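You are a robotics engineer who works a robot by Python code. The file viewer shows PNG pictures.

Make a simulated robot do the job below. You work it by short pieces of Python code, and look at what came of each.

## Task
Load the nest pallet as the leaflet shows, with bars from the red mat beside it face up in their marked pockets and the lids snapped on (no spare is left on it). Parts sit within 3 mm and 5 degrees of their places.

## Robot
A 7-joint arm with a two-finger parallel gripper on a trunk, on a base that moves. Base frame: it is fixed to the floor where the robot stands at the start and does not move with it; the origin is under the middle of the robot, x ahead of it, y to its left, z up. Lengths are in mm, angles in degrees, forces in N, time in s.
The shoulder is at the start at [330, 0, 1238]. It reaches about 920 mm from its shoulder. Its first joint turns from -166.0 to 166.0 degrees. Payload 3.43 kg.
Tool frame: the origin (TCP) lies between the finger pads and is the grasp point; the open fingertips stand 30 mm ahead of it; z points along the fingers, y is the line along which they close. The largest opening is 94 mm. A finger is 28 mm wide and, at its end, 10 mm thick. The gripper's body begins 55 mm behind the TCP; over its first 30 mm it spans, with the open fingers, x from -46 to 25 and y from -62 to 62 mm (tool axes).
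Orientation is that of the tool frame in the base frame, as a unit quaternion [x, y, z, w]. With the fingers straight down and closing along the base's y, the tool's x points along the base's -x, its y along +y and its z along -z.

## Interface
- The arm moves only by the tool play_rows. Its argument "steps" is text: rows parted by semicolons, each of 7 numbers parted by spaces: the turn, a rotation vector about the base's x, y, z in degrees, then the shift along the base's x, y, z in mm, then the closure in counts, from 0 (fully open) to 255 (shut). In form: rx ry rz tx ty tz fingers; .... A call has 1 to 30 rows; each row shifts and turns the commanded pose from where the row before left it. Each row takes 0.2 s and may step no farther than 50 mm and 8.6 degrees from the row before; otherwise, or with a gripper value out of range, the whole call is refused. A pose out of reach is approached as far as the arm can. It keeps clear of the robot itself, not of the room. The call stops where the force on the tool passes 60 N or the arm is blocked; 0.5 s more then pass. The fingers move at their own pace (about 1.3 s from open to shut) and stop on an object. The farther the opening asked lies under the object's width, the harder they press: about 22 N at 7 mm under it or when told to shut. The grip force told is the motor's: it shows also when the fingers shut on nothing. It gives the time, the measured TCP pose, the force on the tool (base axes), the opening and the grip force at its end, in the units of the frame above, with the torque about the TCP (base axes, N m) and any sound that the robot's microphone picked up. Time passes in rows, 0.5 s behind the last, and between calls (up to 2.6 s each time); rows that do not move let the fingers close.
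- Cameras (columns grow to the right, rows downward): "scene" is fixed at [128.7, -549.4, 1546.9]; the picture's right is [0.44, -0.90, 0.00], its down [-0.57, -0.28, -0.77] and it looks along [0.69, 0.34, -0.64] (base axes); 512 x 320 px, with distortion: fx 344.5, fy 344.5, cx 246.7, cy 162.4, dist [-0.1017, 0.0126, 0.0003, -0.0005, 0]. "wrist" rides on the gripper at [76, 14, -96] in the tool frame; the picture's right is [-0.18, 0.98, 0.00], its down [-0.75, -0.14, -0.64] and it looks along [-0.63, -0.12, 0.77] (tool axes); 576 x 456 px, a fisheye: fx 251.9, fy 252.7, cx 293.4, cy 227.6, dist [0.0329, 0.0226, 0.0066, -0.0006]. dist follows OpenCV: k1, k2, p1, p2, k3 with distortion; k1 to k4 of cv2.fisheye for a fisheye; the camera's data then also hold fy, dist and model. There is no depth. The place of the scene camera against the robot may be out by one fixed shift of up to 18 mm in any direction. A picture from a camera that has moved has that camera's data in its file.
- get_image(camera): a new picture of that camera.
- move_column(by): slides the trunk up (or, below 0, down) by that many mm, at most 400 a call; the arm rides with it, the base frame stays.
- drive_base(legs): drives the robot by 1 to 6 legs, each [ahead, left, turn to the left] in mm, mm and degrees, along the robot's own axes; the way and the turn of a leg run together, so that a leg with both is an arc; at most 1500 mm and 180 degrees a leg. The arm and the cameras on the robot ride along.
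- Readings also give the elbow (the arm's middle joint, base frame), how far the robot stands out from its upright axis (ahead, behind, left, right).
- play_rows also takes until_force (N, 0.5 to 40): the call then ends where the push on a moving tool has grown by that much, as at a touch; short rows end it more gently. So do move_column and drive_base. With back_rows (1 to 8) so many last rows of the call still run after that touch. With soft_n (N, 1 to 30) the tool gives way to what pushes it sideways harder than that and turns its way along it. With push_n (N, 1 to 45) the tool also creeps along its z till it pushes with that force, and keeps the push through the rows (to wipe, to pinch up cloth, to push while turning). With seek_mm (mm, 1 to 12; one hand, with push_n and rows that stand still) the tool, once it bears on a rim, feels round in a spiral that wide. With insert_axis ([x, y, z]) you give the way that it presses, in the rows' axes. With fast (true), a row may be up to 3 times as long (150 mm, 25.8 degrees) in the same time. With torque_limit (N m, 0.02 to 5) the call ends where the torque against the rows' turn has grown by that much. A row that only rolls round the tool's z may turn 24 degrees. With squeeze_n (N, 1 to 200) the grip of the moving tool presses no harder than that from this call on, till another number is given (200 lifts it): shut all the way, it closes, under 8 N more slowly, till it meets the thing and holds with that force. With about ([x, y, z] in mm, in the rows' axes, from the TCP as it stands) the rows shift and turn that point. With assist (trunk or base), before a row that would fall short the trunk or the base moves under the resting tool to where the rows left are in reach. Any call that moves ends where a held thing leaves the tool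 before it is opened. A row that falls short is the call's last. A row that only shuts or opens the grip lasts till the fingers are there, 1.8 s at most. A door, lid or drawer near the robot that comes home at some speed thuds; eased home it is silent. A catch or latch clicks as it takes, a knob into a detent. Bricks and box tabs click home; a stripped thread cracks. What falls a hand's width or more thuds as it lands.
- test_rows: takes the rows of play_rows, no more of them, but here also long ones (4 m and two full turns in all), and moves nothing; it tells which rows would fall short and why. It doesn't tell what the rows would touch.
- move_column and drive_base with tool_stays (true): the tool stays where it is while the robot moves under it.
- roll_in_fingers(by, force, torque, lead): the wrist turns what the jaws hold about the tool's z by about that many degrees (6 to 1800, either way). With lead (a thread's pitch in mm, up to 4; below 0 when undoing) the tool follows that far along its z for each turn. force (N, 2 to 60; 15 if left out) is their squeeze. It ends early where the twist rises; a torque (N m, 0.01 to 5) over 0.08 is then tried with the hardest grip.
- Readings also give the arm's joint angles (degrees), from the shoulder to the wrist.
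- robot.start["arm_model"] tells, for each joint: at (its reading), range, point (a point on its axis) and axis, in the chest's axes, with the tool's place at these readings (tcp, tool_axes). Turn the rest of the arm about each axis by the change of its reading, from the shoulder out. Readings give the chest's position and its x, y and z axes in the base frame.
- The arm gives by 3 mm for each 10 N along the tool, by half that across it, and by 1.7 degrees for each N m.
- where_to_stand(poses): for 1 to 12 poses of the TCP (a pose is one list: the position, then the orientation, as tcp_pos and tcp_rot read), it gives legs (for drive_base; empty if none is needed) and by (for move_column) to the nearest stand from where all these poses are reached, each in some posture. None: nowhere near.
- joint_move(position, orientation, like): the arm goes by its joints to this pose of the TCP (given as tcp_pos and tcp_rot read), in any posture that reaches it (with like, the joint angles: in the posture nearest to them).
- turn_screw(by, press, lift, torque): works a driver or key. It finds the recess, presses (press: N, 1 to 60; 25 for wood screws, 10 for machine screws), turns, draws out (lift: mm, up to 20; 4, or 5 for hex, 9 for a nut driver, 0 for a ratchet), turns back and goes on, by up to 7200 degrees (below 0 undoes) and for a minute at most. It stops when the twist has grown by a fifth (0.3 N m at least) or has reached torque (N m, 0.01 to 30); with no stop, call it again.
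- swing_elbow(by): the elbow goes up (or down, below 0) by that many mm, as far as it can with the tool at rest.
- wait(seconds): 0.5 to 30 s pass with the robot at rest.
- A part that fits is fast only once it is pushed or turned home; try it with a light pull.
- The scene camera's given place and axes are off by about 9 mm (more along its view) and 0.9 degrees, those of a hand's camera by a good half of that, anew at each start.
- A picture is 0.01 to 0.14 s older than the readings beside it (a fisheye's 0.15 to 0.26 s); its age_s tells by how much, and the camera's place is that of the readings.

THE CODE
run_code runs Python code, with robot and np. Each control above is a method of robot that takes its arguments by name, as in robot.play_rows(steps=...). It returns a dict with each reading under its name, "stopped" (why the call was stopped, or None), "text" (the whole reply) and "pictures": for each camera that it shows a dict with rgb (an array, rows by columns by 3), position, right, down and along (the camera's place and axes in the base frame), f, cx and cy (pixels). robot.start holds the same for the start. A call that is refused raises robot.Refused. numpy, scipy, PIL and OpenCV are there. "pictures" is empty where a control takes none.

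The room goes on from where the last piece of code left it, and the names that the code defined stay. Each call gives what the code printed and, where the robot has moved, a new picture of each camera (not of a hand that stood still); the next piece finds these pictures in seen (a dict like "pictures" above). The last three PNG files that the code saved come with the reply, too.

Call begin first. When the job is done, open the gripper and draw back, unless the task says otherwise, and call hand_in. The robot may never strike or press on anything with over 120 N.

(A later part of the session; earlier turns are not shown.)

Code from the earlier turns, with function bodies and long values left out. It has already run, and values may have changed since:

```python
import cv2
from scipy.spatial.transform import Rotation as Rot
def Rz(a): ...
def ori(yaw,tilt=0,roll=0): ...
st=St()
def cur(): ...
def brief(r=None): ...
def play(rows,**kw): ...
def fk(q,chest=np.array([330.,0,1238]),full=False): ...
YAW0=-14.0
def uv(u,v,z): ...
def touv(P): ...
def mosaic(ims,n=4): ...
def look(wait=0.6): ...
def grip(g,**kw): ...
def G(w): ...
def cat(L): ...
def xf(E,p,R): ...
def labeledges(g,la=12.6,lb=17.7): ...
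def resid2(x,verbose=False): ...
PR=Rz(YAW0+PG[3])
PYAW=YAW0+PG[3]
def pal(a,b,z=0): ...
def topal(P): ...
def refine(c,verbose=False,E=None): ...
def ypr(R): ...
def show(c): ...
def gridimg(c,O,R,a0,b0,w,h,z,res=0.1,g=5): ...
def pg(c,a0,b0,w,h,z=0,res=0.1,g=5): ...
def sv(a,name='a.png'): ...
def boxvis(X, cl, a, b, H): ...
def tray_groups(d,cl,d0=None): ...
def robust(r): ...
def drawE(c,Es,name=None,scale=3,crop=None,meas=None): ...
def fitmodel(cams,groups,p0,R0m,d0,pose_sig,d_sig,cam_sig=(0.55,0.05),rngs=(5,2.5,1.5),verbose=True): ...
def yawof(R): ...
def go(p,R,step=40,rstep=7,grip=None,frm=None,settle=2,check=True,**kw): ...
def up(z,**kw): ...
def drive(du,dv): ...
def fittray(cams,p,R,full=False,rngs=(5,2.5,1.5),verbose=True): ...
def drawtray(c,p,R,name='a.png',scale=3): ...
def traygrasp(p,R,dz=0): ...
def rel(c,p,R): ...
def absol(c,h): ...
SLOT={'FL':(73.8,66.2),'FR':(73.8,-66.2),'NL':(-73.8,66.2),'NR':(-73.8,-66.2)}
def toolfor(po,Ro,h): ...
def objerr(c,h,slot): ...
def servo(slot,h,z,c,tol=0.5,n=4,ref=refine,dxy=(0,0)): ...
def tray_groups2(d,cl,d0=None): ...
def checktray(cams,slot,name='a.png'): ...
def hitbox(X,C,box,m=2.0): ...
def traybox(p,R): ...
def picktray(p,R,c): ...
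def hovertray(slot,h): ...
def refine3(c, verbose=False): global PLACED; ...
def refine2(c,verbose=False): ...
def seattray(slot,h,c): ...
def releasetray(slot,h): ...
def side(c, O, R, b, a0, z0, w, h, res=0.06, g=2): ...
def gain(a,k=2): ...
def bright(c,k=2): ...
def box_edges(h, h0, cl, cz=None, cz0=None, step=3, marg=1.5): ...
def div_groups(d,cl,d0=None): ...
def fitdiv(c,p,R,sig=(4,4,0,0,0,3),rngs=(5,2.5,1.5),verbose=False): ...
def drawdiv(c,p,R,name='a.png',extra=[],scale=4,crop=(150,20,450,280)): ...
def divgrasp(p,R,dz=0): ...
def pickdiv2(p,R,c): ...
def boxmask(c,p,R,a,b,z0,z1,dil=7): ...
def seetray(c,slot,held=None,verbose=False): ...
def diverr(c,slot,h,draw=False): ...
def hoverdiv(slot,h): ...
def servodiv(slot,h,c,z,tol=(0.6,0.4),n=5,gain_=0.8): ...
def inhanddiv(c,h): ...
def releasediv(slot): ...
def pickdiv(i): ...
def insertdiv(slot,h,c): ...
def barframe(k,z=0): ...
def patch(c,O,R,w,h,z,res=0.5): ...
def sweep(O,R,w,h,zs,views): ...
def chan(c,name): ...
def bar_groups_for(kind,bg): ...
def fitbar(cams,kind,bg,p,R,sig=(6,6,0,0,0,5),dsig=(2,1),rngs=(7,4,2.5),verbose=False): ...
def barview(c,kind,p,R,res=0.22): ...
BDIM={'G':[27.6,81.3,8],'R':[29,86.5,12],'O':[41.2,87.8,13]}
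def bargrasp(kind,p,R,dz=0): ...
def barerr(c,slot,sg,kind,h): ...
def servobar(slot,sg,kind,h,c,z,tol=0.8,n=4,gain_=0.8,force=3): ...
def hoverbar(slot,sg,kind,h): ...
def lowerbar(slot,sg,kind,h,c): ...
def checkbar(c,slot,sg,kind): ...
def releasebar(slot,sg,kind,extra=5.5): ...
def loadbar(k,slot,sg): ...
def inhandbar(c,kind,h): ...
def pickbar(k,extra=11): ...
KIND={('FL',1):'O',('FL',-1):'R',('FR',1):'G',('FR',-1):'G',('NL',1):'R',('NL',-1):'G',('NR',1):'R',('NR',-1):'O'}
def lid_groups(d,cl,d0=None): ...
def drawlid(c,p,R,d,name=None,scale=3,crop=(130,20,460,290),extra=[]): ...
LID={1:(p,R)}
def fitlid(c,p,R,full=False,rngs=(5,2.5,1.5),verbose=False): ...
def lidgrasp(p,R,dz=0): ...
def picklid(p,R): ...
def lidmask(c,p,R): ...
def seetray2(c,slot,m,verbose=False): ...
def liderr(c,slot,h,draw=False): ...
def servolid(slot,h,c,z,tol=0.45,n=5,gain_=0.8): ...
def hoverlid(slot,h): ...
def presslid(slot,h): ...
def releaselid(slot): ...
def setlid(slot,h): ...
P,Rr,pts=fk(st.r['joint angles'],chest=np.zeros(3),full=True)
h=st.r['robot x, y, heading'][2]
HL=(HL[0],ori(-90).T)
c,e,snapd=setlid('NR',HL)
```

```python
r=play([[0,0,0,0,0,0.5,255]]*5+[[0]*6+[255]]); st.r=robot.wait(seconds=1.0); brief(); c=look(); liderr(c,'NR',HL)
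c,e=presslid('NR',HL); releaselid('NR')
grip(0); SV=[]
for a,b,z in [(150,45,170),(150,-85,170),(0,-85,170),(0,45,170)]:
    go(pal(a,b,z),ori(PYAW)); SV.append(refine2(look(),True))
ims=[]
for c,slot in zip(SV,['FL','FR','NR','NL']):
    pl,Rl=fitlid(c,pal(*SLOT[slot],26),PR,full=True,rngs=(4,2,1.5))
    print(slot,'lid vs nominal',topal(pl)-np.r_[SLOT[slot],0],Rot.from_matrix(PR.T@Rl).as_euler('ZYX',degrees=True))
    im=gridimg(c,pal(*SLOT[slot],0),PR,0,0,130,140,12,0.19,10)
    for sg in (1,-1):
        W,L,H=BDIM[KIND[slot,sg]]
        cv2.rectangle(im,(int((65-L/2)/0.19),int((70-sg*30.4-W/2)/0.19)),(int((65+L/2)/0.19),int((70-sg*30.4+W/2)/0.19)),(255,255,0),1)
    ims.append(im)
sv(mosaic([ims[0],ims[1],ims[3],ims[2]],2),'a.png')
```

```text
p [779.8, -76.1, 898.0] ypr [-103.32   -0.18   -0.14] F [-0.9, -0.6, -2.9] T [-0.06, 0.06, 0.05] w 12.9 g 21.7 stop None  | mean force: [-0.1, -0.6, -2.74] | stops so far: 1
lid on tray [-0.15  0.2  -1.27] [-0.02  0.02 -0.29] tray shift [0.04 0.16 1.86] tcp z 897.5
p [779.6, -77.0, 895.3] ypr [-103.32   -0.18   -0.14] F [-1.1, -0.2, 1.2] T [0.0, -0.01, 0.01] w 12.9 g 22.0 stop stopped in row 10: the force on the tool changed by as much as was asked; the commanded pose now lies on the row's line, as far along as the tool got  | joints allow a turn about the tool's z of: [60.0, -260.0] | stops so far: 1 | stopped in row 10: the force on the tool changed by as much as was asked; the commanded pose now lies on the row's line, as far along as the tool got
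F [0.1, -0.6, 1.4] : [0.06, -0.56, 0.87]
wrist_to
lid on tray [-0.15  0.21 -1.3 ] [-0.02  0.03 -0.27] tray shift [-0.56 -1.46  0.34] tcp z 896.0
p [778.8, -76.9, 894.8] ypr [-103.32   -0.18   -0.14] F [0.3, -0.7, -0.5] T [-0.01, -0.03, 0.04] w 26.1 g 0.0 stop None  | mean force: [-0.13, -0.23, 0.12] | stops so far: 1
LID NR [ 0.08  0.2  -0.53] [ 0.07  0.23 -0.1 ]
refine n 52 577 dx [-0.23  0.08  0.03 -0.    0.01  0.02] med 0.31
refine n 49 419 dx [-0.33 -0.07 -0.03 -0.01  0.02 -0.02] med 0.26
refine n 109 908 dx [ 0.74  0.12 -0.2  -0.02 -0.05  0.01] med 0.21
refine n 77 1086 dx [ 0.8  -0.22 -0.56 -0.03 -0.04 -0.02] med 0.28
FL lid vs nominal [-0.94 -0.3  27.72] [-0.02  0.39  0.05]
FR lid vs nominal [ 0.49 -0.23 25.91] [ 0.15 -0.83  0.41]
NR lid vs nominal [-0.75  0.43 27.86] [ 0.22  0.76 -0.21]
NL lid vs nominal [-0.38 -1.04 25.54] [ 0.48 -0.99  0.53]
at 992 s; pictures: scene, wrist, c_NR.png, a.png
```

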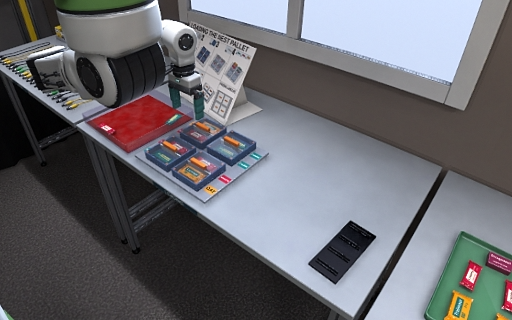

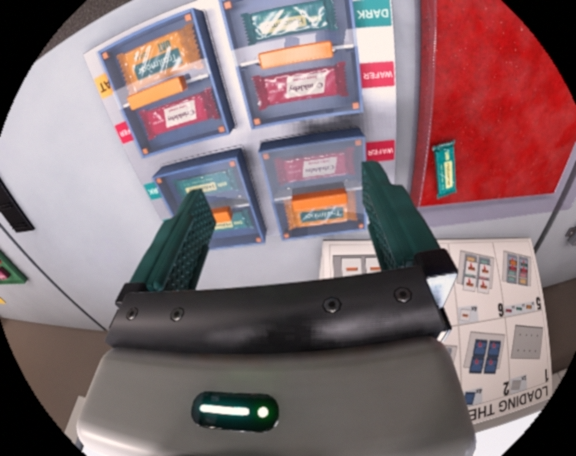

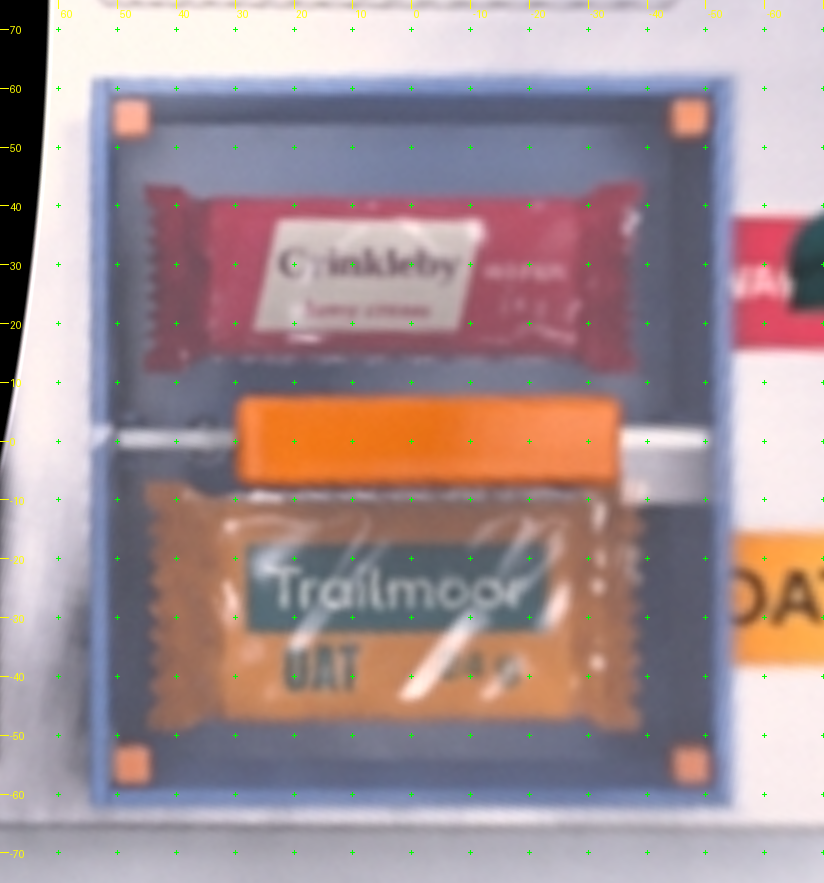

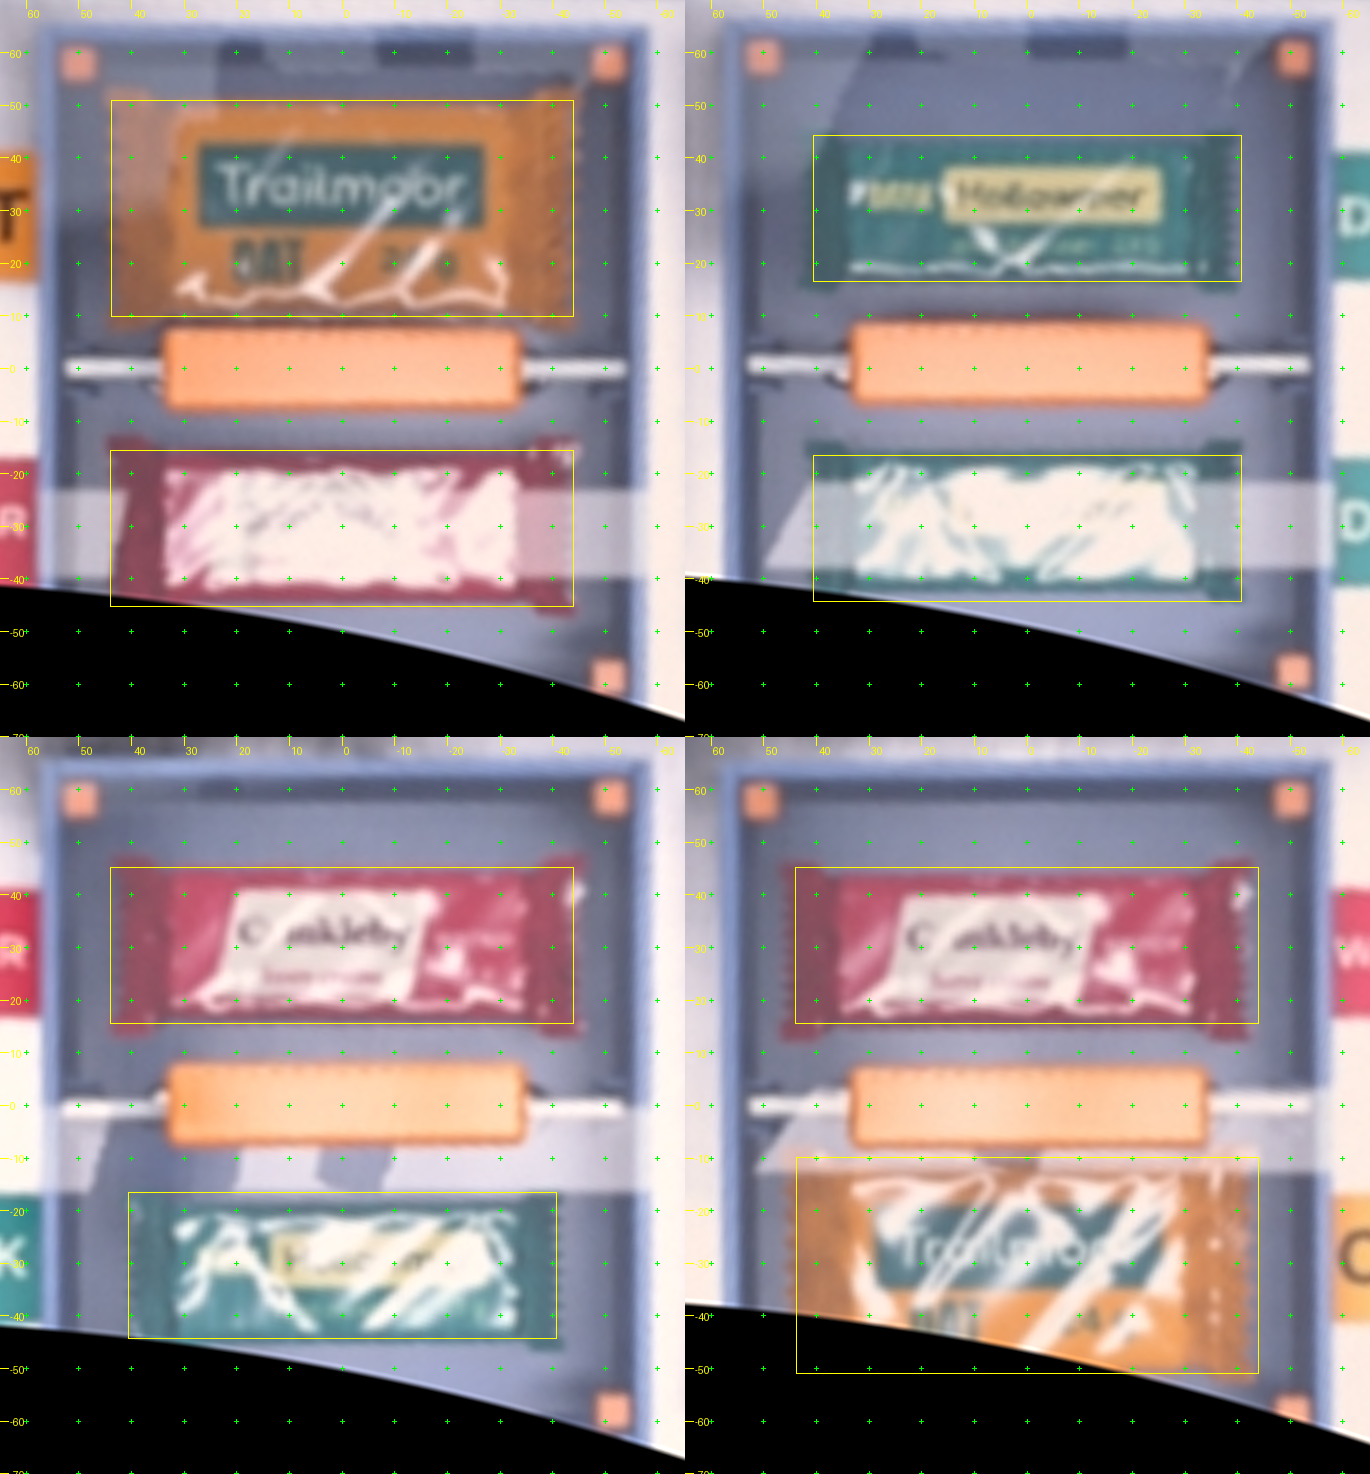

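```python
r = robot.wait(seconds=0.5)
print(r['text'])
print(uv(760,60,1060), pal(0,45,170), YAW0, PYAW)
```

```text
time_s: 992.5
tcp_pos: [876.5, 14.8, 1001.3]
tcp_rot: [0.116, 0.993, 0.0, 0.0]
wrist_force: [-0.1, -0.2, 1.1]
mean force: [0.1, -0.15, 0.67]
wrist_torque: [0.02, -0.01, 0.0]
gripper_width: 94.0
grasp_force: 0.0
joint angles: [-94.4, 72.9, 92.1, 107.6, -73.1, -93.2, -14.0]
elbow: [596.7, 188.7, 1203.4]
trunk travel left (down, up): [-505.0, 105.0]
robot x, y, heading: [181.1, -68.4, -14.3]
stands out: [707.0, 450.0, 428.0, 316.0]
chest position: [499.6, -152.2, 1309.1]
chest axes: [[0.969, -0.2471, -0.0001], [0.2471, 0.969, -0.0001], [0.0002, 0.0001, 1.0]]
stops so far: 1
[ 751.94 -125.64 1060.  ] [ 877.76   13.74 1002.65] -14.0 -13.513567323484962
at 993 s; pictures: scene, wrist
```

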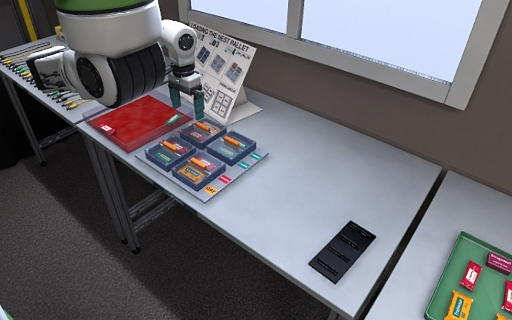

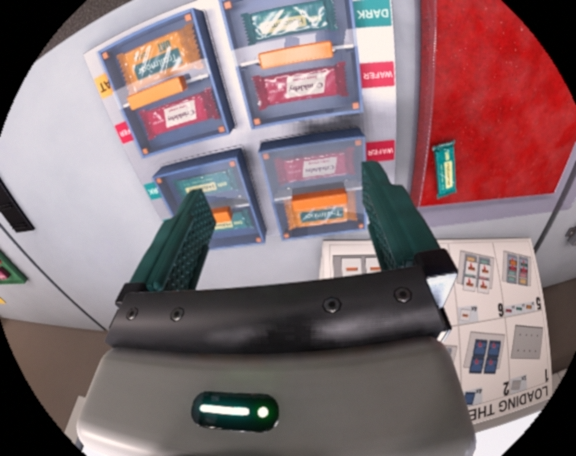

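```python
st.r = r
try:
    brief(r)
    r = go(uv(760,60,1060), ori(YAW0))
    brief(r)
except Exception as e:
    print('ERR', e)
```

```text
p [876.5, 14.8, 1001.3] ypr [-13.33   0.     0.  ] F [-0.1, -0.2, 1.1] T [0.02, -0.01, 0.0] w 94.0 g 0.0 stop None  | mean force: [0.1, -0.15, 0.67] | stops so far: 1
p [752.5, -127.8, 1061.0] ypr [-14.14  -0.2    0.26] F [0.3, 0.6, 0.5] T [-0.03, -0.03, 0.0] w 94.0 g 0.1 stop None  | mean force: [-0.45, -0.63, 0.12] | joints allow a turn about the tool's z of: [40.0, -120.0] | stops so far: 1
at 994 s; pictures: scene, wrist
```

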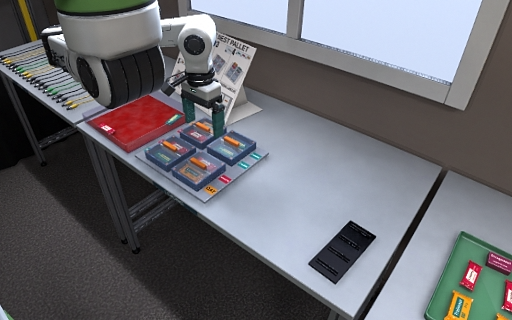

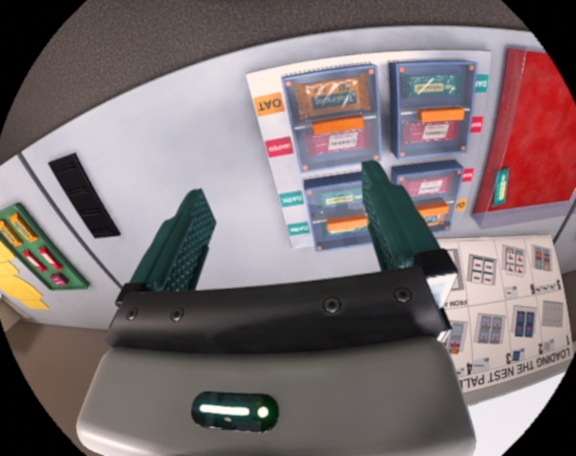

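```python
print(type(st.log), len(st.log)); print(str(st.log)[:1500])
import re
out=[]
def scan(o,name,d=0):
    if d>3: return
    if isinstance(o,dict):
        t=o.get('text')
        if isinstance(t,str) and 'time_s' in t:
            m=re.search(r'stops so far: (\d+)',t); out.append((o.get('time_s'), name, m.group(1) if m else None, o.get('stopped')))
        else:
            for k,v in o.items(): scan(v,name+'.'+str(k),d+1)
    elif isinstance(o,(list,tuple)):
        for i,v in enumerate(o[:500]): scan(v,name+'[%d]'%i,d+1)
for k,v in list(globals().items()):
    if k not in ('out','__builtins__'): scan(v,k)
for x in sorted(out,key=lambda x:x[0] or 0)[:60]: print(x)
```

```text
<class 'list'> 0
[]
(994.2, 'r', '1', None)
at 994 s; pictures: none, as the robot has not moved
```

Request:
hand_in()

```text
Handed in.
```

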